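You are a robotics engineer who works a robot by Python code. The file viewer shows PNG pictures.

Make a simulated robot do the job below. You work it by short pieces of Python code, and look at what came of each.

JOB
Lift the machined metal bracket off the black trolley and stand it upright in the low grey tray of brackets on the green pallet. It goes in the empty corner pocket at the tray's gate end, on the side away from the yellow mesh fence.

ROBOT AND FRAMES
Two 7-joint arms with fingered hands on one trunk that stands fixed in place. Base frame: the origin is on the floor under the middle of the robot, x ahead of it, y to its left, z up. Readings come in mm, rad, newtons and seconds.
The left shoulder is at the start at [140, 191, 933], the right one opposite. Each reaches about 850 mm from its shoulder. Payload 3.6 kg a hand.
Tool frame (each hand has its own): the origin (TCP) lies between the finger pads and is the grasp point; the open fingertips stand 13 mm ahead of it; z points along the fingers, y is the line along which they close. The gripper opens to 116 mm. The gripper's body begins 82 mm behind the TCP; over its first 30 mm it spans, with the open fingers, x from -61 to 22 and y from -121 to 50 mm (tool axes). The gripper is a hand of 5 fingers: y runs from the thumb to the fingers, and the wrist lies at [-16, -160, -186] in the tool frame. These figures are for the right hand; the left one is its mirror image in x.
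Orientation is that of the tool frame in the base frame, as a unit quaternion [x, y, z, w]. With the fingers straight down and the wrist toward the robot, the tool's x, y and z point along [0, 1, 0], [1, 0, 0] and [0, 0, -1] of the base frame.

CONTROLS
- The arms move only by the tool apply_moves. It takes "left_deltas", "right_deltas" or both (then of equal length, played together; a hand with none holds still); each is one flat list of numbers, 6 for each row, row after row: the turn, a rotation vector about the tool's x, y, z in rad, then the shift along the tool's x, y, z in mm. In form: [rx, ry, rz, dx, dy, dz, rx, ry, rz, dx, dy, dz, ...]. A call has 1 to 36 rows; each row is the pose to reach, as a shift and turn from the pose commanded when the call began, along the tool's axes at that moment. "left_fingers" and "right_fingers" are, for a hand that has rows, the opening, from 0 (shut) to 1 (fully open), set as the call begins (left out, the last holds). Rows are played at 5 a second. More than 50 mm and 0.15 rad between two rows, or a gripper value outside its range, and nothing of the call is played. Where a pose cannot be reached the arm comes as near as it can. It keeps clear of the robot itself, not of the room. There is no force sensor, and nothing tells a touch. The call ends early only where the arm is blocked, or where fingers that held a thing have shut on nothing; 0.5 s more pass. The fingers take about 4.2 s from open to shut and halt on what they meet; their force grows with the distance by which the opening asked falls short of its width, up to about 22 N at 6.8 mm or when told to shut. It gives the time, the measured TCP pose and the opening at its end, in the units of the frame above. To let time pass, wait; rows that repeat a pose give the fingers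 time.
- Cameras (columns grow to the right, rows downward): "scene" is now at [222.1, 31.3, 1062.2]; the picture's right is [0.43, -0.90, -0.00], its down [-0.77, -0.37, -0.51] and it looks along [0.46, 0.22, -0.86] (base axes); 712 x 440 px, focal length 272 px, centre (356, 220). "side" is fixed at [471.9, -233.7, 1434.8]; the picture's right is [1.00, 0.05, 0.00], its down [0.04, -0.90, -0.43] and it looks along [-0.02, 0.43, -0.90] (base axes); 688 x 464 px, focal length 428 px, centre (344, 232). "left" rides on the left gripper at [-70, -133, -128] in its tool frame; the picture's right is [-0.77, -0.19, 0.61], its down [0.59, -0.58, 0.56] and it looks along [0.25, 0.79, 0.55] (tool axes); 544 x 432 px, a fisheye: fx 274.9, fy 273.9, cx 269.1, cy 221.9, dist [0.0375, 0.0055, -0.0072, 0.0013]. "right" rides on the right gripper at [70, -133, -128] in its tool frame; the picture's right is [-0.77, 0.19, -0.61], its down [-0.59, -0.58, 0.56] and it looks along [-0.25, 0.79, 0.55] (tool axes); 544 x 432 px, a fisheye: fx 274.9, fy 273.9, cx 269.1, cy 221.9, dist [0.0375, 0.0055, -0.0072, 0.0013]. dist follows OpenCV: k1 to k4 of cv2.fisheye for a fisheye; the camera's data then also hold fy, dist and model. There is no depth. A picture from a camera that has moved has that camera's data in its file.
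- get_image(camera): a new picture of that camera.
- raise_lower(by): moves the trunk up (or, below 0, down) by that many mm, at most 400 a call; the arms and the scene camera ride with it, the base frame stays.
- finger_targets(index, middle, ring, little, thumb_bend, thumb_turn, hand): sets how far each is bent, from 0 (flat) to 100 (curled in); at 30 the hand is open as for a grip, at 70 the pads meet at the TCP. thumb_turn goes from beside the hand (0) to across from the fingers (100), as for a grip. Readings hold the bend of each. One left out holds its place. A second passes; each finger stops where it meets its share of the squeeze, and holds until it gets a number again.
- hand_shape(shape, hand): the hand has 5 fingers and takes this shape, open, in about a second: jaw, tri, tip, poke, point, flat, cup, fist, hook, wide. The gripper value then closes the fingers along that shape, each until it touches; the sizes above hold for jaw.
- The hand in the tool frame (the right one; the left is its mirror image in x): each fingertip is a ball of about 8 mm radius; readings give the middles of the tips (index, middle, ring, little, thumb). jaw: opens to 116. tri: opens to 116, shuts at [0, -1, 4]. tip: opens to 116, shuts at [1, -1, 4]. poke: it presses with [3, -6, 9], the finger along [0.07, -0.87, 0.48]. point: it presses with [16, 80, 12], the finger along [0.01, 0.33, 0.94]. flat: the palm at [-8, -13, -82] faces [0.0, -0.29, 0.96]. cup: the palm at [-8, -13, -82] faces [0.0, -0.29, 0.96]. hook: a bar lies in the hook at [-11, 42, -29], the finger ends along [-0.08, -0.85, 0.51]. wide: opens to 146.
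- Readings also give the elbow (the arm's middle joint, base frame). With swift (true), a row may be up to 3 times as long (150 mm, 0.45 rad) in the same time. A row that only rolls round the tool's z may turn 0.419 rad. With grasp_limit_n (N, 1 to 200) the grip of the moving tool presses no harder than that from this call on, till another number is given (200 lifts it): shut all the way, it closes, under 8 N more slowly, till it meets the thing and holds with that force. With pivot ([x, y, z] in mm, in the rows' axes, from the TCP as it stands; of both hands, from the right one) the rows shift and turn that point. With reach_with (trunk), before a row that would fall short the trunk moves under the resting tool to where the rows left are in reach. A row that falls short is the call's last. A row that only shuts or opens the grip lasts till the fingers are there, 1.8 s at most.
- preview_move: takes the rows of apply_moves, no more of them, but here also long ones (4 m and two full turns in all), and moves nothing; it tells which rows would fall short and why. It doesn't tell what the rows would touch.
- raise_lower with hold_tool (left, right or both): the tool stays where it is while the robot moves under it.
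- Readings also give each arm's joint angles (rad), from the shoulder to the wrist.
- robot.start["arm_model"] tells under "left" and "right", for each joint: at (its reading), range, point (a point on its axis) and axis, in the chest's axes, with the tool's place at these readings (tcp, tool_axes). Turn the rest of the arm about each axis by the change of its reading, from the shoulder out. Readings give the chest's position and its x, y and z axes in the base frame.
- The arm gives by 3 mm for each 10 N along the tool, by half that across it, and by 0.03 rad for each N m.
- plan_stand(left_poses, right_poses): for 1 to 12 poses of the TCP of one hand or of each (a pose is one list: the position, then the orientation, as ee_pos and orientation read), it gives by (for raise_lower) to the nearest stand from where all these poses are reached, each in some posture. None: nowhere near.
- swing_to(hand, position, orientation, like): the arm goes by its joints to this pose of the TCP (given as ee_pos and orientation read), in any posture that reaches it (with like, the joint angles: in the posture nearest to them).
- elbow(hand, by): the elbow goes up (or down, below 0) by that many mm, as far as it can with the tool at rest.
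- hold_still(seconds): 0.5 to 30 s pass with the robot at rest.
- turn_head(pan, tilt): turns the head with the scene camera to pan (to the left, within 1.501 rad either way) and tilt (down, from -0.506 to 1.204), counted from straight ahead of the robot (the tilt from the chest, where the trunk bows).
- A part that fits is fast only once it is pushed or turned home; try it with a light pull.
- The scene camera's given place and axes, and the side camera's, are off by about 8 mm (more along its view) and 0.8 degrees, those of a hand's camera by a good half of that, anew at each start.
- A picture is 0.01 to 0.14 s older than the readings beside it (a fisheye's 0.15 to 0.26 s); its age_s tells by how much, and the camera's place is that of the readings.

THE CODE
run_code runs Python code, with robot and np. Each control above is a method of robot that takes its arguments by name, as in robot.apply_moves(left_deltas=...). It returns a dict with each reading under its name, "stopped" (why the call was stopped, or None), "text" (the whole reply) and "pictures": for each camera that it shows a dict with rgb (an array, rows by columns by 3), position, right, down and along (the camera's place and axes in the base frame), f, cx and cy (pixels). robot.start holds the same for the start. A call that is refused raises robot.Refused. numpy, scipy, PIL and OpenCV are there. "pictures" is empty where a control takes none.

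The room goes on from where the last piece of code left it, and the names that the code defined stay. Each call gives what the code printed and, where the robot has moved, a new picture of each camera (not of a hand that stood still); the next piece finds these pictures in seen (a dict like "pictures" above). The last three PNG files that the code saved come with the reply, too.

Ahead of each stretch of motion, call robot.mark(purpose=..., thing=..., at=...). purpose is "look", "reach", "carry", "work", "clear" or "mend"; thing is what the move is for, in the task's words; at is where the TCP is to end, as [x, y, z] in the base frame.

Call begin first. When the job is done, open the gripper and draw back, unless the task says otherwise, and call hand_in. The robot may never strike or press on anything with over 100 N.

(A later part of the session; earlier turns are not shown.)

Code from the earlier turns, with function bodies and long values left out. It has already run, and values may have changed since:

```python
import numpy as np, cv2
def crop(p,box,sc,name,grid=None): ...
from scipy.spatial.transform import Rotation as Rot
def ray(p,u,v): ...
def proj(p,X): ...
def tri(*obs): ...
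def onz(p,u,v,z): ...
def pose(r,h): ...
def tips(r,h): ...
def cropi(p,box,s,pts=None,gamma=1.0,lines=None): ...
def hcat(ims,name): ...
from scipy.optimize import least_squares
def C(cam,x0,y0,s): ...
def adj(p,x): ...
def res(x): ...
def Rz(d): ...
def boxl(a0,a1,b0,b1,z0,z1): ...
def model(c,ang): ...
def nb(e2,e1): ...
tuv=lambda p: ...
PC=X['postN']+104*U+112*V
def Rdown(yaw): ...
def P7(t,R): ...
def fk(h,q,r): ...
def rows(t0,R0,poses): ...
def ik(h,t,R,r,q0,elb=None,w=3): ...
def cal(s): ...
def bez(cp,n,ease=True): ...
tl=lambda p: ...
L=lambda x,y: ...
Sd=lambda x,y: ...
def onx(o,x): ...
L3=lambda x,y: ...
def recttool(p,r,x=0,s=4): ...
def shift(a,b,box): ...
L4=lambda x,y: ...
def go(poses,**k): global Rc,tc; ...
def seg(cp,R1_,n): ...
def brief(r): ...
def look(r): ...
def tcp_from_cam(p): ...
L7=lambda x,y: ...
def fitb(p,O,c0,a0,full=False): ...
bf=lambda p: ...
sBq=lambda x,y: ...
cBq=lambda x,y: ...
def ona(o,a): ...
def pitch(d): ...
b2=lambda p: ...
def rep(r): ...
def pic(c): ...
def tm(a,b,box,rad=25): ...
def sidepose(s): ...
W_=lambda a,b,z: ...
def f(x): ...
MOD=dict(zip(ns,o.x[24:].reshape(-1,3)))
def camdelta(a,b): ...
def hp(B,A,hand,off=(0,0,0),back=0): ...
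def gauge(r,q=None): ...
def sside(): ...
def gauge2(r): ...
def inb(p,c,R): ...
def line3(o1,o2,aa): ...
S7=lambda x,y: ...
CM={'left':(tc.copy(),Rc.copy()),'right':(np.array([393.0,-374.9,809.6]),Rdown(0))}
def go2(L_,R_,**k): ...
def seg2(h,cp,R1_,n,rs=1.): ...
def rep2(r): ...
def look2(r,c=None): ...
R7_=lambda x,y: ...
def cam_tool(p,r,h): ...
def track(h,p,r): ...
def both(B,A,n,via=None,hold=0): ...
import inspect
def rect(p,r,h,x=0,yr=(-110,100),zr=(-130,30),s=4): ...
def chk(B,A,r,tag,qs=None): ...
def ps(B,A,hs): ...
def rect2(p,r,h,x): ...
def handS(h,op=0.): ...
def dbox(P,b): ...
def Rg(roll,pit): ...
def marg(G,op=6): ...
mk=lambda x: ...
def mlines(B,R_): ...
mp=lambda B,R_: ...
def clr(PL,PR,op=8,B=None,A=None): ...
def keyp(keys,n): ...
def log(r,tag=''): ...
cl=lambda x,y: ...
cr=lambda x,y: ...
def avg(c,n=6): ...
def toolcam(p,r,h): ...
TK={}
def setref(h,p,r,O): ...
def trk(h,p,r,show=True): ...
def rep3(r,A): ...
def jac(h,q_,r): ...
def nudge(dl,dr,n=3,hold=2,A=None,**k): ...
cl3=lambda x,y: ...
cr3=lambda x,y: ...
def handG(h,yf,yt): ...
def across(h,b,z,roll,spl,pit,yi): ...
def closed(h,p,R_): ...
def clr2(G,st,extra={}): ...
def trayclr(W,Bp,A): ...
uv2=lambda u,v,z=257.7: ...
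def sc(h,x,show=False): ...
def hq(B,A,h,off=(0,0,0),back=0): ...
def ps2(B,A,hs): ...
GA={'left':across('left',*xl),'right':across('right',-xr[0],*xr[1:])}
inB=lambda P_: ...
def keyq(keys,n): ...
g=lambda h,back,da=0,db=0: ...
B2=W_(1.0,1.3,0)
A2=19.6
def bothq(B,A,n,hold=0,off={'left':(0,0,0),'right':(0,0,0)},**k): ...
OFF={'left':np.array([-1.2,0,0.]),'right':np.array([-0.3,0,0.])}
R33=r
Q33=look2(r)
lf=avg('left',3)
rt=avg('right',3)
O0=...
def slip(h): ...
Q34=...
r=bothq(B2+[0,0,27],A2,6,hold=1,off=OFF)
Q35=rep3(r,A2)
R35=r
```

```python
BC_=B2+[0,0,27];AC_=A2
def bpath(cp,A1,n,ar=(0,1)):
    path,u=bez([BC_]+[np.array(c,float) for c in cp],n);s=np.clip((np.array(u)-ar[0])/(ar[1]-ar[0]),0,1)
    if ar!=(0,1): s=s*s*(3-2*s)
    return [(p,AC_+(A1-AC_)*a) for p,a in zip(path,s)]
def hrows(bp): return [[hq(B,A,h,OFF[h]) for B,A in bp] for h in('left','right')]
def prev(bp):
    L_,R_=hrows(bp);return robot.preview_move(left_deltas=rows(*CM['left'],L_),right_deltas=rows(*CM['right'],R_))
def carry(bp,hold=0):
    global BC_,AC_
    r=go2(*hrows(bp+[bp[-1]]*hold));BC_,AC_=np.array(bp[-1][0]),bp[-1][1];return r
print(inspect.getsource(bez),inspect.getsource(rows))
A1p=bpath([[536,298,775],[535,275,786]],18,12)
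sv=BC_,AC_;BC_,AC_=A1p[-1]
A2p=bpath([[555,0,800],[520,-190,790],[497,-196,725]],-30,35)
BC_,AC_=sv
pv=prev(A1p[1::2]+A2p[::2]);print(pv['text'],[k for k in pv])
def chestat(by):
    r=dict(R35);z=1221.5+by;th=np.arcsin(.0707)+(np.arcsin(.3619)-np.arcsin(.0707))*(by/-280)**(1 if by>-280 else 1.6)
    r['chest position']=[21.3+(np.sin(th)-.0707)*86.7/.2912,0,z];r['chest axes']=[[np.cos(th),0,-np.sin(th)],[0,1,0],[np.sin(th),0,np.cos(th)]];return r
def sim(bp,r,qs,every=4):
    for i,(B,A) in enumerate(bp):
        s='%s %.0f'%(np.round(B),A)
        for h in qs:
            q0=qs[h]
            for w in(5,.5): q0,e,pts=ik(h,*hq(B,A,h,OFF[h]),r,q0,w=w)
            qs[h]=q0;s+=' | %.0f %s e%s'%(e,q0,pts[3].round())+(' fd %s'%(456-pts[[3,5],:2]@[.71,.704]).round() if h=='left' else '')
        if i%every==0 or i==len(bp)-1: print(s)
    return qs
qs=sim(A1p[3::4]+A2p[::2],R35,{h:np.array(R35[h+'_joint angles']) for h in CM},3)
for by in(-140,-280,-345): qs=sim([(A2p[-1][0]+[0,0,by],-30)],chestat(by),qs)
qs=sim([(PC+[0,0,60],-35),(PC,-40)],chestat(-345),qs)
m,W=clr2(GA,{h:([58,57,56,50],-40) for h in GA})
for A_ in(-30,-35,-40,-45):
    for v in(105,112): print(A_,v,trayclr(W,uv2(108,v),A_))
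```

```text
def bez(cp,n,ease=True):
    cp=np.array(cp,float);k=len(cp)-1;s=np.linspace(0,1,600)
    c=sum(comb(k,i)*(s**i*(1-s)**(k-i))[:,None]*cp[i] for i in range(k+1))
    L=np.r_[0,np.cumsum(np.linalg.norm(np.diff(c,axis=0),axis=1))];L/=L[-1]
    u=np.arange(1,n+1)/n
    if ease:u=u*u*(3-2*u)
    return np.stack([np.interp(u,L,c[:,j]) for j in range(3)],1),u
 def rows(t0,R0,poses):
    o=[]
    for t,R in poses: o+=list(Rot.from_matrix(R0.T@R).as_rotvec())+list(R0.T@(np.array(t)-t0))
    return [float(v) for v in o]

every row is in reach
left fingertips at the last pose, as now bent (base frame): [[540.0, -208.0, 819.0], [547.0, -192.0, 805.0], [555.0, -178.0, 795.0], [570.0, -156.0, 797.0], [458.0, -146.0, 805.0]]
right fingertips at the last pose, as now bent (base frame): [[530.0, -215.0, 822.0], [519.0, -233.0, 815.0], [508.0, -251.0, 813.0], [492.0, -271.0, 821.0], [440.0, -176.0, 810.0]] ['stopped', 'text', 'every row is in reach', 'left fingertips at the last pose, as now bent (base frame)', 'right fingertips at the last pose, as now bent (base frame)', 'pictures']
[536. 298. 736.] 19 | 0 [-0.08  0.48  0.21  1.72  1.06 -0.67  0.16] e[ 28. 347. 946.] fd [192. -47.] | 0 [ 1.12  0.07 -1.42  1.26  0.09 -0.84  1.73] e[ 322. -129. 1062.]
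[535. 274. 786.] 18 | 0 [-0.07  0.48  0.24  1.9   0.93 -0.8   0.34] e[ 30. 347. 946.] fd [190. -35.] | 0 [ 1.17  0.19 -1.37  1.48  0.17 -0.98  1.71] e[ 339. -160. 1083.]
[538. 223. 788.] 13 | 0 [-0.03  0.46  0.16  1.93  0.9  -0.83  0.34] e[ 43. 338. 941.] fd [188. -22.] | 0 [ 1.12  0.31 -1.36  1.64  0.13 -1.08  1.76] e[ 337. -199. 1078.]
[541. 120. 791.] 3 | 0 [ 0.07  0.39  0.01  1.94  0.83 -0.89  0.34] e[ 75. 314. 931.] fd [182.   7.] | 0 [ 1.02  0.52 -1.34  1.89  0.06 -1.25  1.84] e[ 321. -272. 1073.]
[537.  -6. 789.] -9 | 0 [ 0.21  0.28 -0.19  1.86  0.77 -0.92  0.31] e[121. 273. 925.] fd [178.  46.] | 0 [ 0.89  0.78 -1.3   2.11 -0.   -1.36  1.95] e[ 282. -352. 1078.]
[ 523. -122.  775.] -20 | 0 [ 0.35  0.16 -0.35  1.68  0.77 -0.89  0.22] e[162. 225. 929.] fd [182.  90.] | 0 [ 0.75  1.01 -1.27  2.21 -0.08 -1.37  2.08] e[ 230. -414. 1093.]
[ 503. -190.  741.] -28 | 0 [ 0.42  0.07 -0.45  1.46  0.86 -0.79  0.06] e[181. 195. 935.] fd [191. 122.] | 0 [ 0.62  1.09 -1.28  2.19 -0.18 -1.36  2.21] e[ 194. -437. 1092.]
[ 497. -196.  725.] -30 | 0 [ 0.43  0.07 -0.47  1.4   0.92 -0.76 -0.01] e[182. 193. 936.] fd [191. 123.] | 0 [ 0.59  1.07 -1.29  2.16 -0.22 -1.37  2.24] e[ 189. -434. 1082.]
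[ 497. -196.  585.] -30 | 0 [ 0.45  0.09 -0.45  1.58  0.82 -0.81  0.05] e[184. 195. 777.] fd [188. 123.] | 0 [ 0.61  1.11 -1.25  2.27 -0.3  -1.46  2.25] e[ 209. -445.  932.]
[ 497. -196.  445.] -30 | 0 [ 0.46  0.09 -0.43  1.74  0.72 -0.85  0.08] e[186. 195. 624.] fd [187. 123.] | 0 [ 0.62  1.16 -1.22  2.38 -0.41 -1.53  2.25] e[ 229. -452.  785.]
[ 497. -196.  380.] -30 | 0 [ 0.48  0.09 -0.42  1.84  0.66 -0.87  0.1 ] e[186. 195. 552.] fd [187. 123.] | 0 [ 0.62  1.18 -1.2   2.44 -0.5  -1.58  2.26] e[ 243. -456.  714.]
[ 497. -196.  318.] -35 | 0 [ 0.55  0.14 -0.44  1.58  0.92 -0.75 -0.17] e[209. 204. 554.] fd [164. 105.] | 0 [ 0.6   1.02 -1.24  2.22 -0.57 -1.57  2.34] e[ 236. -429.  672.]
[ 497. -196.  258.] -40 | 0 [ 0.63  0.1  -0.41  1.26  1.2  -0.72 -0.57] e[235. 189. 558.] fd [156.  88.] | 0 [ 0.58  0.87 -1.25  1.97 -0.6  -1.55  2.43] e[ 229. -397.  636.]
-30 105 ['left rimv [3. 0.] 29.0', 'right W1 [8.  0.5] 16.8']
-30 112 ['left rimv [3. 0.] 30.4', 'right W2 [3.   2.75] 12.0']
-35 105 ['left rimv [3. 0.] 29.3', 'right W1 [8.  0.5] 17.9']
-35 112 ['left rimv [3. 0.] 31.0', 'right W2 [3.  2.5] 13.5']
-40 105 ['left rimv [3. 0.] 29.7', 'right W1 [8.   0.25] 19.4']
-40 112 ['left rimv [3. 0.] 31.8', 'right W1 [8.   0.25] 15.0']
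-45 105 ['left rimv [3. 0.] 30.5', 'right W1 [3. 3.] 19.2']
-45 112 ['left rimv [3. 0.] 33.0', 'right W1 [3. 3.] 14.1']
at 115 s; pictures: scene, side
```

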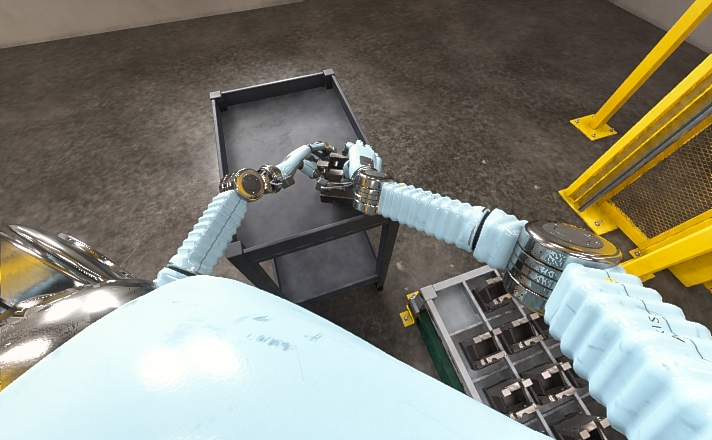

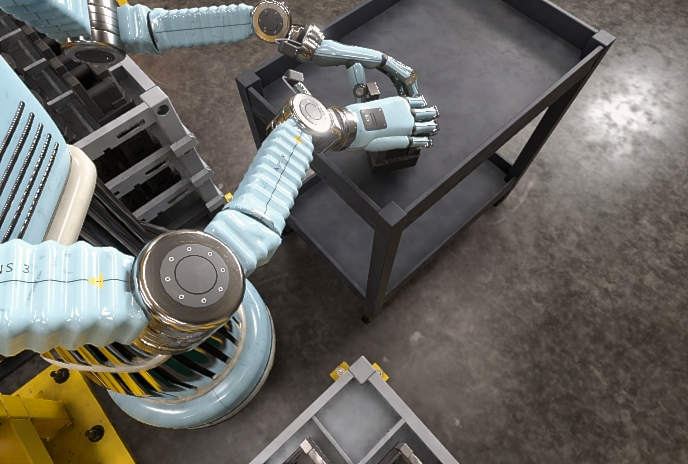

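```python
r=carry(A1p);log(r,'A1');Q36=rep3(r,AC_);R36=r;print(r['chest axes'])
for h,bx in(('left',[(245,340,275,385),(355,315,385,355),(320,220,345,242),(262,238,294,270)]),('right',[(150,305,180,340),(262,345,295,380),(232,208,256,238),(183,205,217,240)])):
    print(h,[[tm(Q33[h],Qx[h],b,12)[0].round(1).tolist() for Qx in(Q34,Q35,Q36)] for b in bx])
```

```text
None 118.4 chest [25.9, 2.3, 1220.2]
  left w 87.8 off [ 0.23  1.89 -6.56] [ 2.26 19.14  4.28] elbow [28.0, 347.8, 948.5] [-0.068, 0.497, 0.232, 1.878, 0.937, -0.805, 0.346]
    tips [[-12.8, 60.9, 6.5], [10.0, 57.6, 5.4], [29.2, 55.2, 3.1], [48.9, 54.7, -15.8], [-4.4, -42.0, 7.3]]
  right w 84.4 off [ 2.63 -2.8  -5.83] [-5.13 13.22 -9.76] elbow [333.7, -162.2, 1076.9] [1.162, 0.175, -1.363, 1.452, 0.182, -0.979, 1.684]
    tips [[15.7, 58.7, 7.1], [-7.2, 58.6, 6.6], [-26.9, 58.7, 1.0], [-47.7, 53.7, -14.2], [3.6, -38.0, 7.6]]
   left 9 err 2.7 slip [ 0.66 -0.41  1.12] relrot [ 1.11  1.14 -0.46] | bracket [525.94 276.67 778.64] ypr [17.54  3.02  1.27]
   right 5 err 2.6 slip [ 0.69 -0.85  1.98] relrot [1.88 1.71 0.75] | bracket [529.74 273.74 779.23] ypr [18.71  3.18  1.6 ]
[[0.9973, -0.0002, -0.074], [0.0, 1.0, -0.0021], [0.074, 0.0021, 0.9973]]
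left [[[-0.8, 1.5], [-1.7, 2.8], [-1.8, 2.3]], [[-0.8, 2.0], [-1.5, 4.3], [-10.3, 0.0]], [[-0.3, 1.3], [-1.0, 2.7], [-1.5, 2.8]], [[-0.8, 0.7], [-0.2, -0.2], [0.7, 0.0]]]
right [[[-1.7, 1.2], [-4.3, 1.5], [-4.8, 0.7]], [[-1.7, 1.8], [-6.3, 3.2], [-8.7, 2.5]], [[-0.7, 1.5], [-1.2, 2.7], [-1.2, 3.2]], [[0.3, 0.5], [1.2, -0.3], [1.7, 0.0]]]
at 118 s; pictures: scene, right, left, side, a.png, b.png
```

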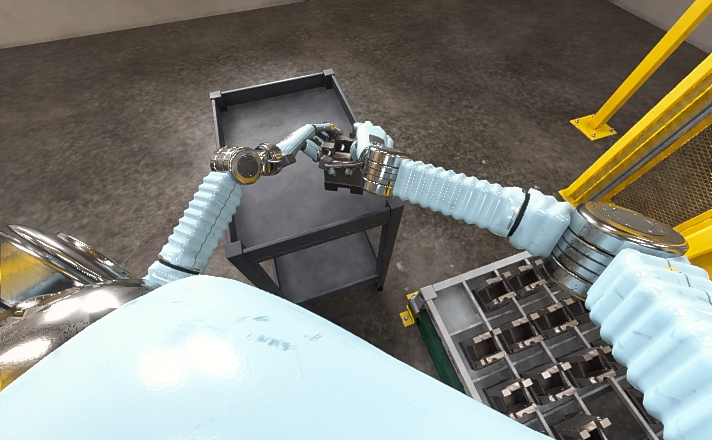

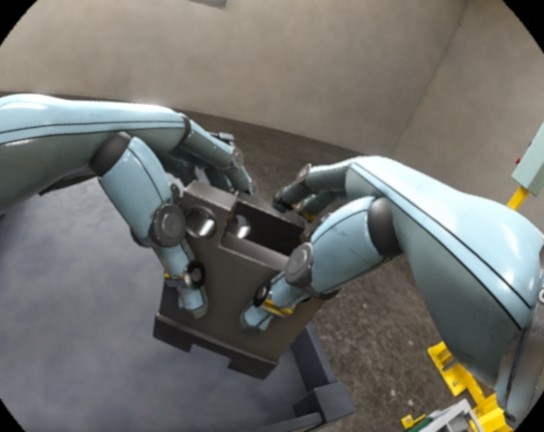

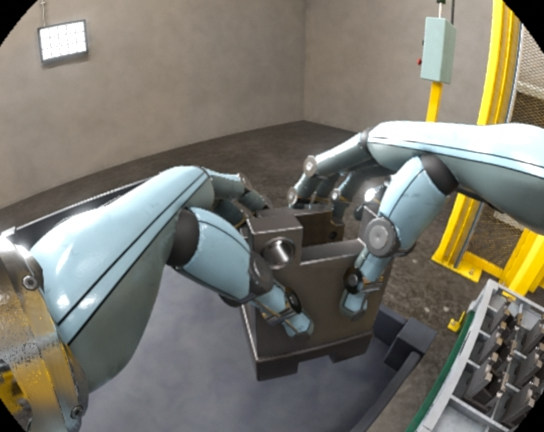

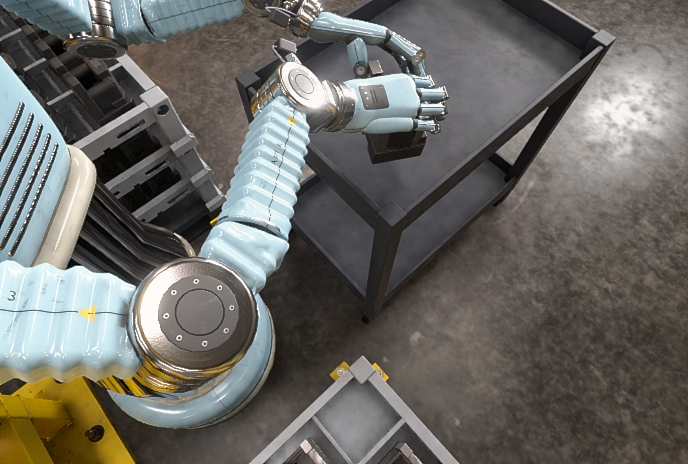

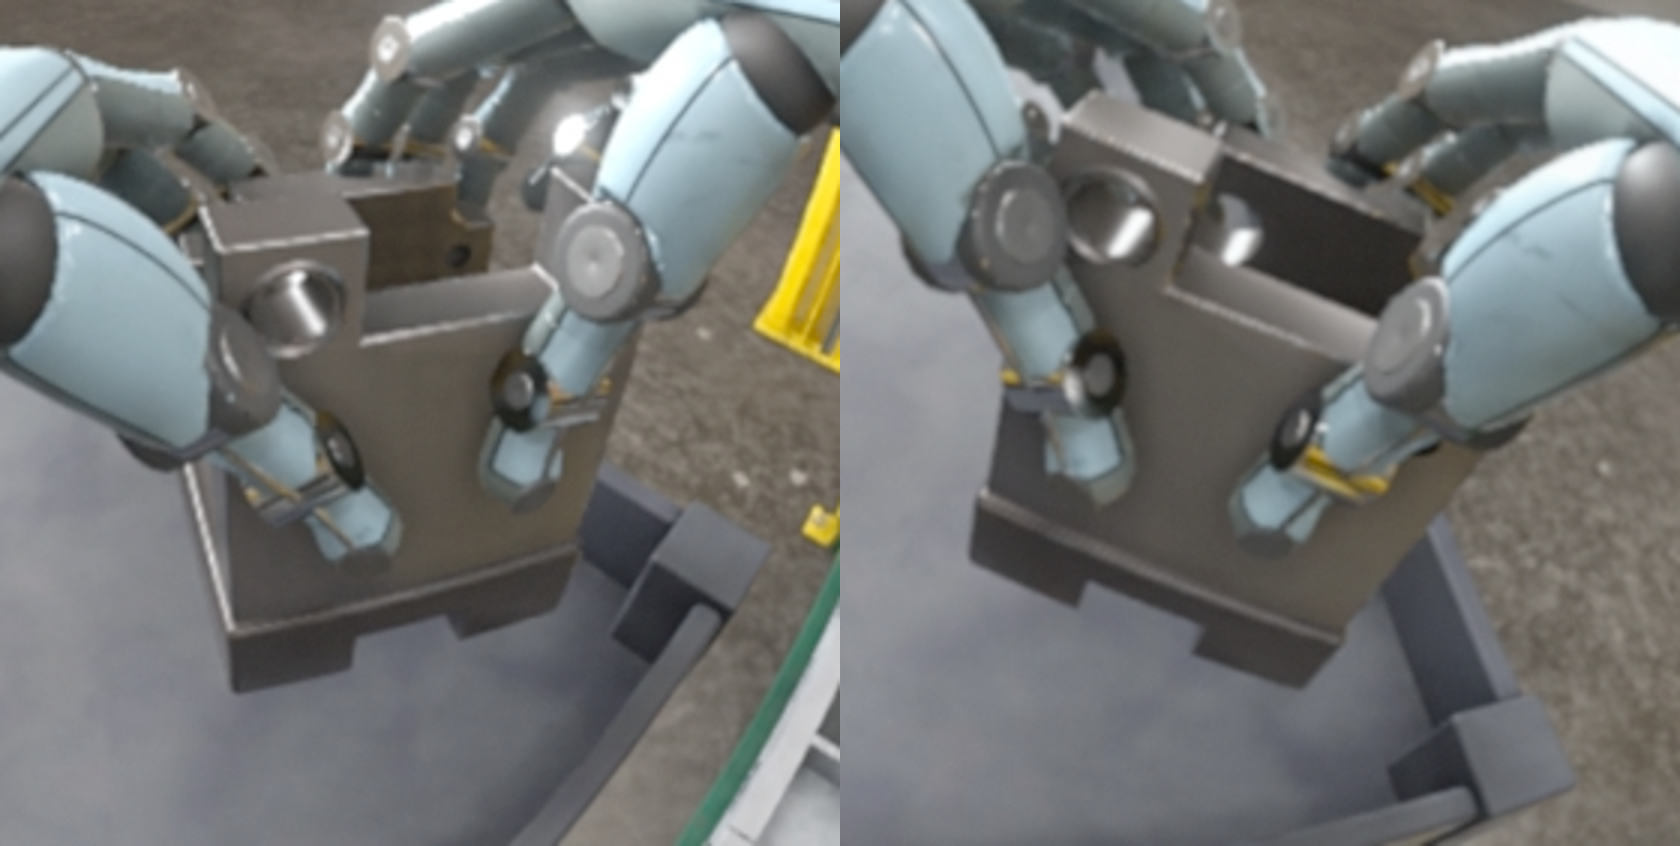

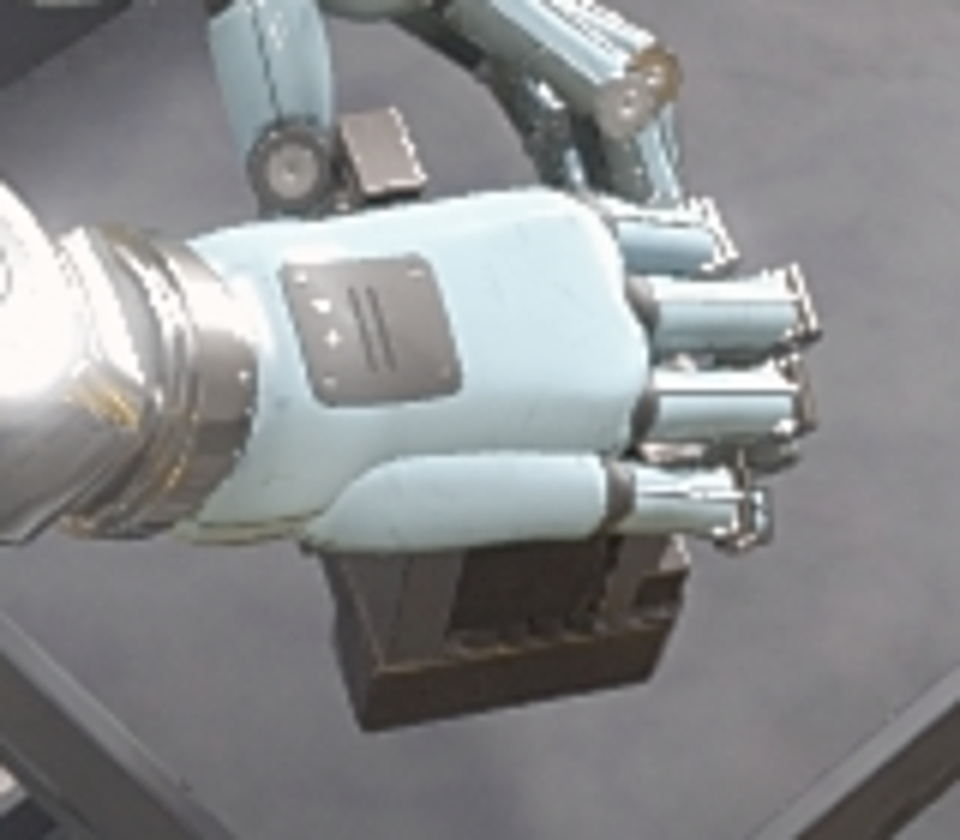

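```python
A2p=bpath([[552,20,795],[525,-195,800],[502,-200,682]],-30,36)
pv=prev(A2p);print(pv['text'][:300]);print([np.round(p).tolist() for p,a in A2p[8::4]])
assert pv['text'].startswith('every row is in reach')
def creep(Qx,Qr):
    for h,bx in(('left',[(252,345,275,372),(320,222,342,242),(266,240,292,268),(250,218,300,236)]),('right',[(160,305,185,330),(232,208,256,238),(188,207,217,240)])):
        print(h,[(tm(Qr[h],Qx[h],b,12)[0].round(1).tolist(),tm(Qr[h],Qx[h],b,12)[1]) for b in bx])
r=carry(A2p);log(r,'A2');R37=r;Q37=rep3(r,AC_);print(r['chest axes']);creep(Q37,Q36)
```

```text
every row is in reach
left fingertips at the last pose, as now bent (base frame): [[544.0, -213.0, 777.0], [552.0, -196.0, 762.0], [560.0, -182.0, 752.0], [575.0, -160.0, 753.0], [463.0, -150.0, 762.0]]
right fingertips at the last pose, as now bent (base frame): [[535.0, -219.0, 779.0], [524.0, -23
[[539.0, 193.0, 789.0], [540.0, 119.0, 790.0], [539.0, 34.0, 789.0], [534.0, -52.0, 782.0], [525.0, -130.0, 764.0], [513.0, -183.0, 729.0], [504.0, -199.0, 692.0]]
None 126.1 chest [24.0, -1.9, 1221.2]
  left w 87.9 off [ 1.28  3.84 -5.46] [7.53 7.42 7.77] elbow [220.5, 223.0, 961.7] [0.579, 0.223, -0.789, 1.199, 1.216, -0.447, -0.019]
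    tips [[-14.8, 61.1, 5.9], [10.1, 56.9, 6.7], [29.7, 53.8, 3.3], [46.5, 45.8, -13.0], [-2.4, -41.7, 6.8]]
  right w 84.3 off [ 0.83 -1.63 -4.13] [ -3.65  23.75 -12.11] elbow [184.8, -423.6, 1054.9] [0.553, 0.99, -1.3, 2.002, -0.257, -1.295, 2.272]
    tips [[16.0, 60.6, 7.3], [-7.2, 58.6, 6.6], [-27.4, 58.1, 1.0], [-47.7, 53.7, -14.2], [4.2, -39.7, 7.3]]
   left 5 err 4.8 slip [-6.24 -3.91 11.82] relrot [8.41 7.87 9.96] | bracket [ 507.71 -172.74  661.62] ypr [-19.17   8.17   9.8 ]
   right 5 err 2.2 slip [ 0.18 -1.84  2.84] relrot [2.26 1.73 1.04] | bracket [ 496.96 -193.11  676.13] ypr [-29.13   3.79   2.09]
[[0.9973, 0.0002, -0.0735], [0.0, 1.0, 0.0014], [0.0735, -0.0014, 0.9973]]
left [([-7.0, 2.5], 0.83), ([2.2, 2.5], 0.85), ([-9.8, -1.5], 0.52), ([1.5, -0.7], 0.79)]
right [([-1.2, -1.0], 0.58), ([-12.0, 8.3], 0.56), ([-6.8, 9.3], 0.3)]
at 126 s; pictures: scene, right, left, side, a.png, b.png
```

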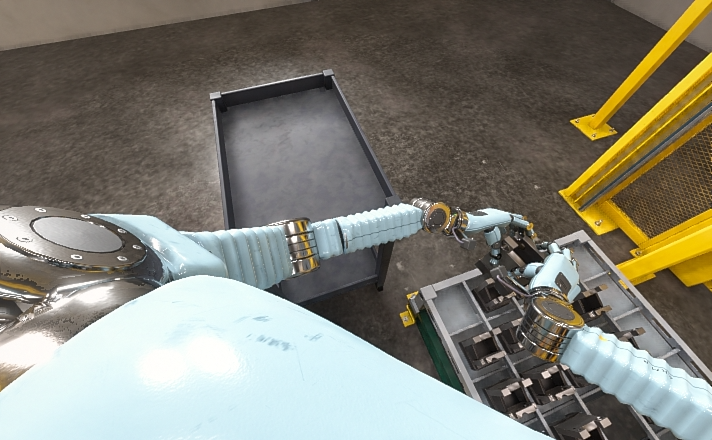

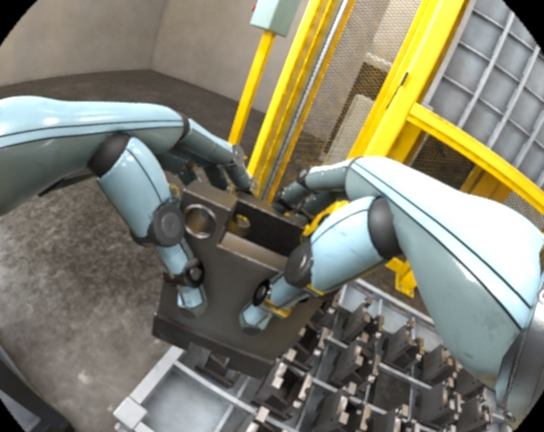

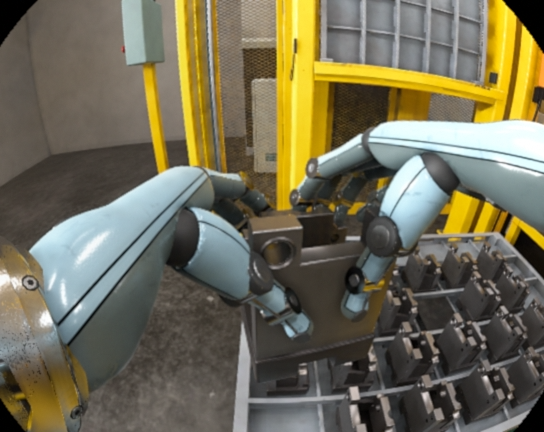

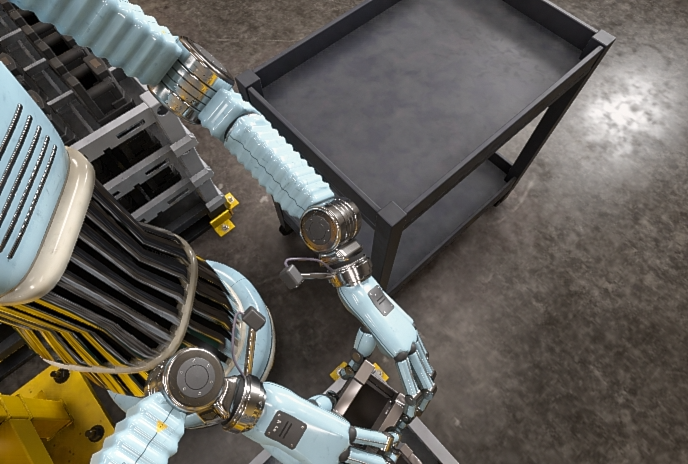

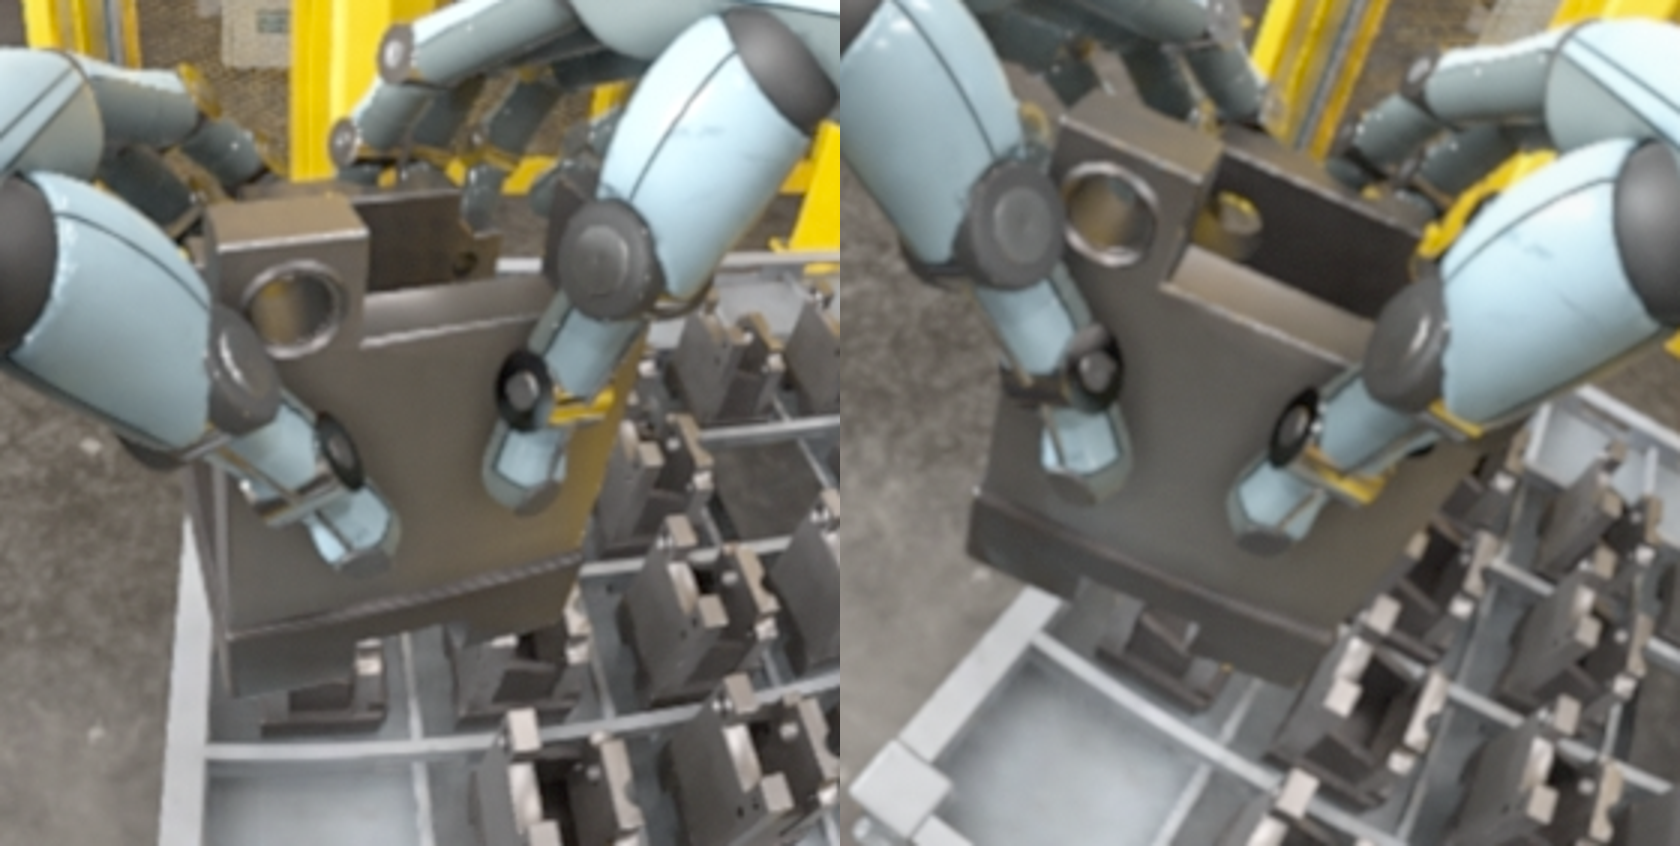

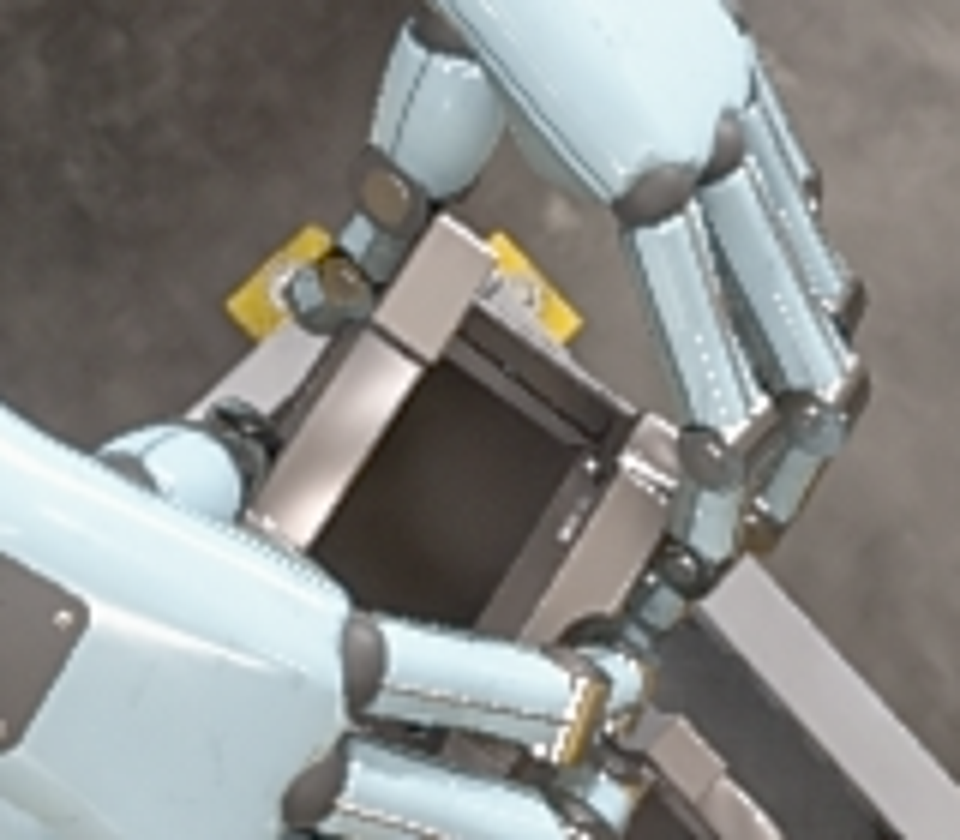

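```python
qs={h:np.array(R37[h+'_joint angles']) for h in CM}
for by in(0,-100,-200,-280,-320): qs=sim([(BC_+[0,0,by],-30)],chestat(by),qs)
qs=sim([(PC+[5,-4,50],-35),(PC+[5,-4,5],-40)],chestat(-320),qs)
lf=avg('left',3);rt=avg('right',3)
cropi(lf,(180,130,460,412),4,None,.7).save('a.png');cropi(rt,(90,130,370,432),4,None,.7).save('b.png')
cropi(Q37['side'],(100,0,440,300),4,np.array([R37['left_elbow'],fk('left',np.array(R37['left_joint angles']),R37)[2][5]]),.7).save('c.png')
```

```text
[ 502. -200.  682.] -30 | 0 [ 0.58  0.22 -0.79  1.2   1.24 -0.45 -0.04] e[222. 221. 961.] fd [143. 123.] | 0 [ 0.55  0.99 -1.3   2.   -0.28 -1.29  2.27] e[ 182. -424. 1059.]
[ 502. -200.  582.] -30 | 0 [ 0.57  0.24 -0.73  1.36  1.04 -0.5   0.09] e[224. 230. 841.] fd [136. 123.] | 0 [ 0.56  1.03 -1.27  2.09 -0.35 -1.35  2.28] e[ 197. -432.  954.]
[ 502. -200.  482.] -30 | 0 [ 0.57  0.25 -0.68  1.49  0.9  -0.54  0.16] e[224. 233. 725.] fd [133. 123.] | 0 [ 0.57  1.07 -1.25  2.17 -0.41 -1.4   2.29] e[ 211. -439.  850.]
[ 502. -200.  402.] -30 | 0 [ 0.57  0.25 -0.64  1.58  0.82 -0.58  0.19] e[224. 235. 635.] fd [132. 123.] | 0 [ 0.58  1.1  -1.23  2.22 -0.47 -1.43  2.3 ] e[ 221. -443.  767.]
[ 502. -200.  362.] -30 | 0 [ 0.58  0.25 -0.62  1.65  0.76 -0.6   0.21] e[223. 235. 588.] fd [132. 123.] | 0 [ 0.58  1.11 -1.22  2.26 -0.52 -1.46  2.3 ] e[ 230. -446.  724.]
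[ 502. -200.  308.] -35 | 0 [ 0.66  0.26 -0.67  1.38  1.16 -0.49 -0.19] e[249. 230. 594.] fd [117. 104.] | 0 [ 0.57  0.96 -1.23  2.06 -0.57 -1.47  2.38] e[ 224. -418.  686.]
[ 502. -200.  263.] -40 | 0 [ 0.71  0.15 -0.56  1.07  1.47 -0.59 -0.69] e[262. 195. 596.] fd [133.  87.] | 0 [ 0.56  0.83 -1.24  1.86 -0.59 -1.47  2.45] e[ 220. -389.  657.]
at 126 s; pictures: a.png, b.png, c.png
```

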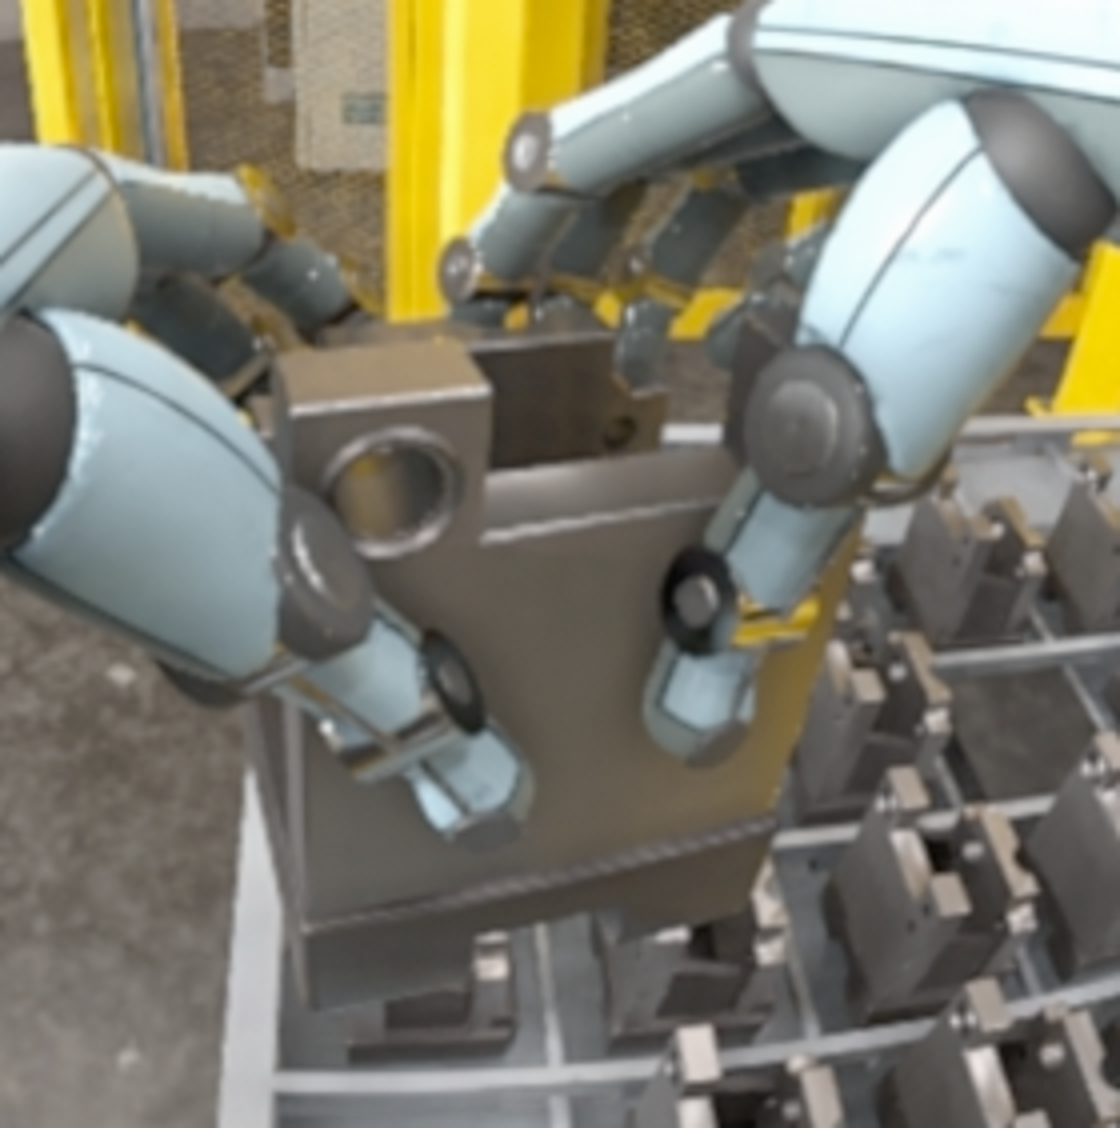

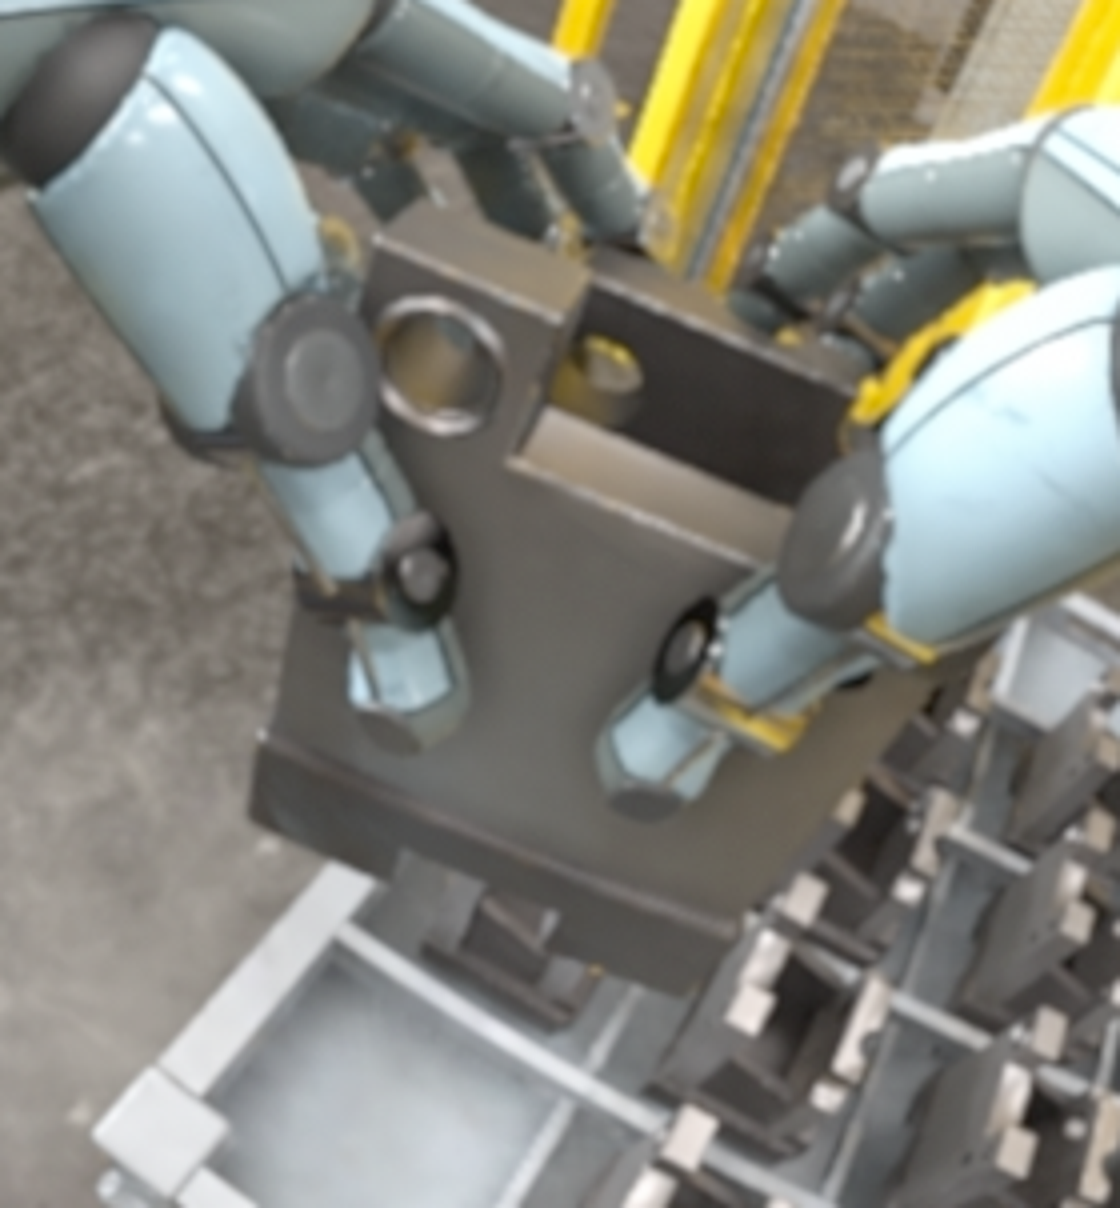

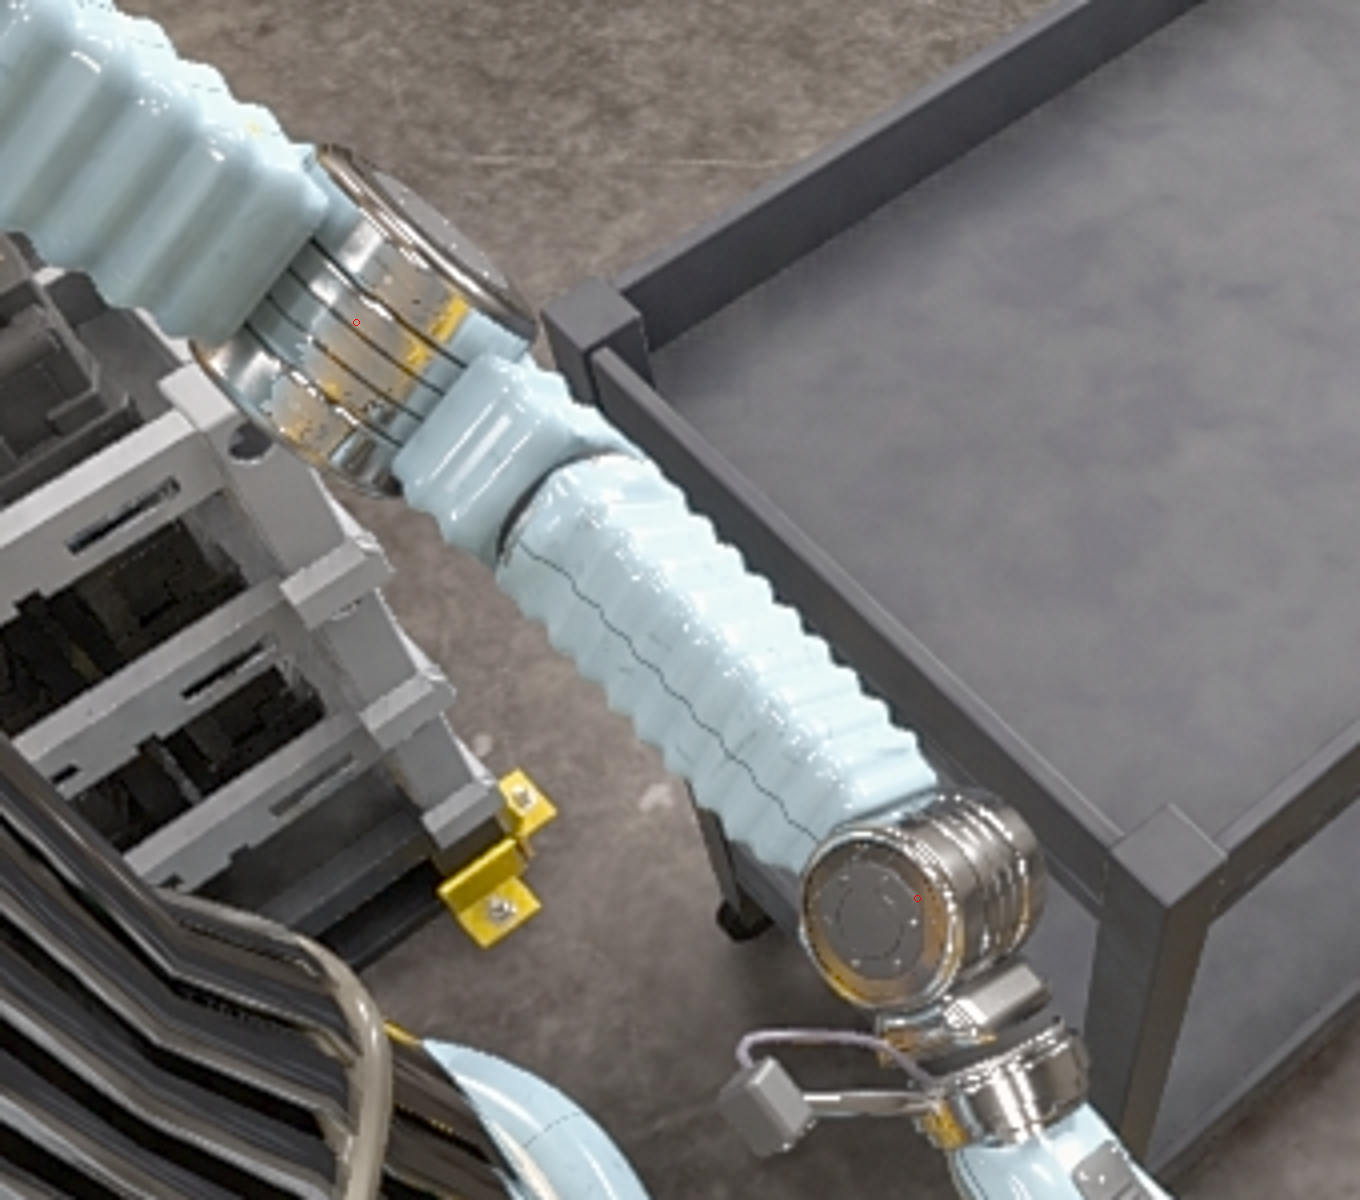

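```python
def man(h,O,r):
    T=TK[h];TR=lambda x:(T['c']+x[:3],Rot.from_rotvec(x[3:]).as_matrix()@T['R'])
    o=least_squares(lambda x:np.concatenate([proj(T['cam'],TR(x)[0]+TR(x)[1]@T['P'][n])[0]-uv for n,uv in O.items()]),np.zeros(6),x_scale='jac',loss='soft_l1',f_scale=.5)
    T['x']=o.x;c,R_=TR(o.x);t_,M_=pose(r,h);cw,Rw=t_+M_@c,M_@R_;T['rel']=(c,R_)
    print(h,'err %.1f'%np.abs(o.fun).max(),'slip',-R_.T@c-T['tcp0'],'relrot',np.degrees(Rot.from_matrix(T['R'].T@R_).as_rotvec()),'| bracket',cw,tuv(cw),'ypr',Rot.from_matrix(Rw).as_euler('ZYX',degrees=True),'tips',((tips(r,h)-cw)@Rw).round().tolist())
man('left',{'e1ol':cl(291,418),'e1or':cl(492,389),'e1in':cl(455,337),'sadL':cl(480,542),'ring':cl(391,492),'btfl':cl(303,928),'bbfl':cl(309,1012),'btnl':cl(775,820),'bbnl':cl(750,911),'p2h':cl(618,431)},R37)
man('right',{'ring':cr(439,365),'e1il':cr(425,194),'e1or':cr(555,320),'sadL':cr(511,461),'btfl':cr(262,737),'bbfl':cr(249,820),'btnl':cr(748,932),'bbnl':cr(688,998),'slotL':cr(402,848)},R37)
def rep4(r):
    print(r['stopped'],r['time'],'chest',r['chest position'],r['chest axes'][0],'elbow fd',456-np.array(r['left_elbow'][:2])@[.71,.704])
    q_={k:pic(k) for k in('side','scene')};q_['left']=avg('left',2);q_['right']=avg('right',2)
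    for h in('left','right'):
        t_,M_=pose(r,h);c,R_=TK[h]['rel']
        print(' ',h,'w',r[h+'_gripper_width'],'off',Rz(AC_).T@(t_-CM[h][0]),Rz(AC_).T@Rot.from_matrix(M_@CM[h][1].T).as_rotvec()*1000,'elbow',r[h+'_elbow'],r[h+'_joint angles'])
        print('    tips',r[h+'_fingertips'],'bracket uvz',tuv(t_+M_@c),Rot.from_matrix(M_@R_).as_euler('ZYX',degrees=True))
    cropi(q_['left'],(180,130,460,432),4,None,.7).save('a.png');cropi(q_['right'],(90,130,370,432),4,None,.7).save('b.png')
    cropi(q_['side'],(270,330,460,464),6,None,.7).save('c.png');return q_
robot.mark(purpose='carry',thing='machined metal bracket',at=hq(PC,-40,'left')[0].round().tolist())
r=robot.raise_lower(by=-320);R38=r;print(r['text'][:200])
BC_=BC_+[0,0,-320]
for h in CM: CM[h]=(CM[h][0]+[0,0,-320],CM[h][1])
log(r,'38');Q38=rep4(r);print(r['trunk travel left (down, up)'])
```

```text
left err 0.9 slip [ 1.09 -0.22  2.05] relrot [ 1.43  2.37 -1.59] | bracket [ 497.81 -189.58  674.49] [ 99.9  106.94 674.49] ypr [-31.35   3.61   1.85] tips [[44.0, 9.0, 100.0], [43.0, 28.0, 83.0], [42.0, 45.0, 73.0], [35.0, 69.0, 73.0], [-56.0, 22.0, 78.0]]
right err 0.7 slip [-0.24 -1.22  3.44] relrot [ 2.35  2.13 -0.56] | bracket [ 496.75 -194.05  675.39] [102.3  110.85 675.39] ypr [-30.72   4.21   2.1 ] tips [[41.0, -1.0, 101.0], [40.0, -23.0, 95.0], [40.0, -44.0, 94.0], [34.0, -68.0, 102.0], [-58.0, -12.0, 85.0]]
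time: 130.6
left_ee_pos: [502.8, -164.3, 443.1]
left_orientation: [0.837, 0.435, -0.276, 0.183]
left_gripper_width: 87.1
left_shape: fingers
left_bend: [33.0, 36.0, 42.0, 54.0, 43.0, 97.0]
left_finger
None 130.6 chest [127.9, -1.3, 900.8] [0.9067, 0.0006, -0.4218] elbow fd 130.8906
  left w 87.1 off [ 1.76  4.   -5.76] [10.98  7.48 14.41] elbow [223.3, 236.6, 588.0] [0.574, 0.258, -0.623, 1.642, 0.735, -0.597, 0.234]
    tips [[-17.0, 59.5, 7.1], [10.1, 56.9, 6.7], [29.7, 48.9, 2.6], [43.8, 35.1, -13.9], [-2.9, -40.6, 7.1]] bracket uvz [100.38 106.26 354.1 ] [-30.96   3.62   2.05]
  right w 84.7 off [ 1.42 -2.44 -4.03] [ -8.58  24.33 -24.07] elbow [41.5, -334.2, 631.3] [-0.035, 0.501, -0.37, 2.236, -0.548, -1.019, 1.489]
    tips [[16.0, 60.6, 7.3], [-7.5, 57.5, 6.6], [-27.4, 58.1, 1.0], [-47.7, 53.7, -14.2], [4.2, -39.7, 7.3]] bracket uvz [103.43 112.05 355.37] [-31.42   4.24   1.81]
[-94.0, 669.0]
at 131 s; pictures: scene, right, left, side, a.png, b.png, c.png
```

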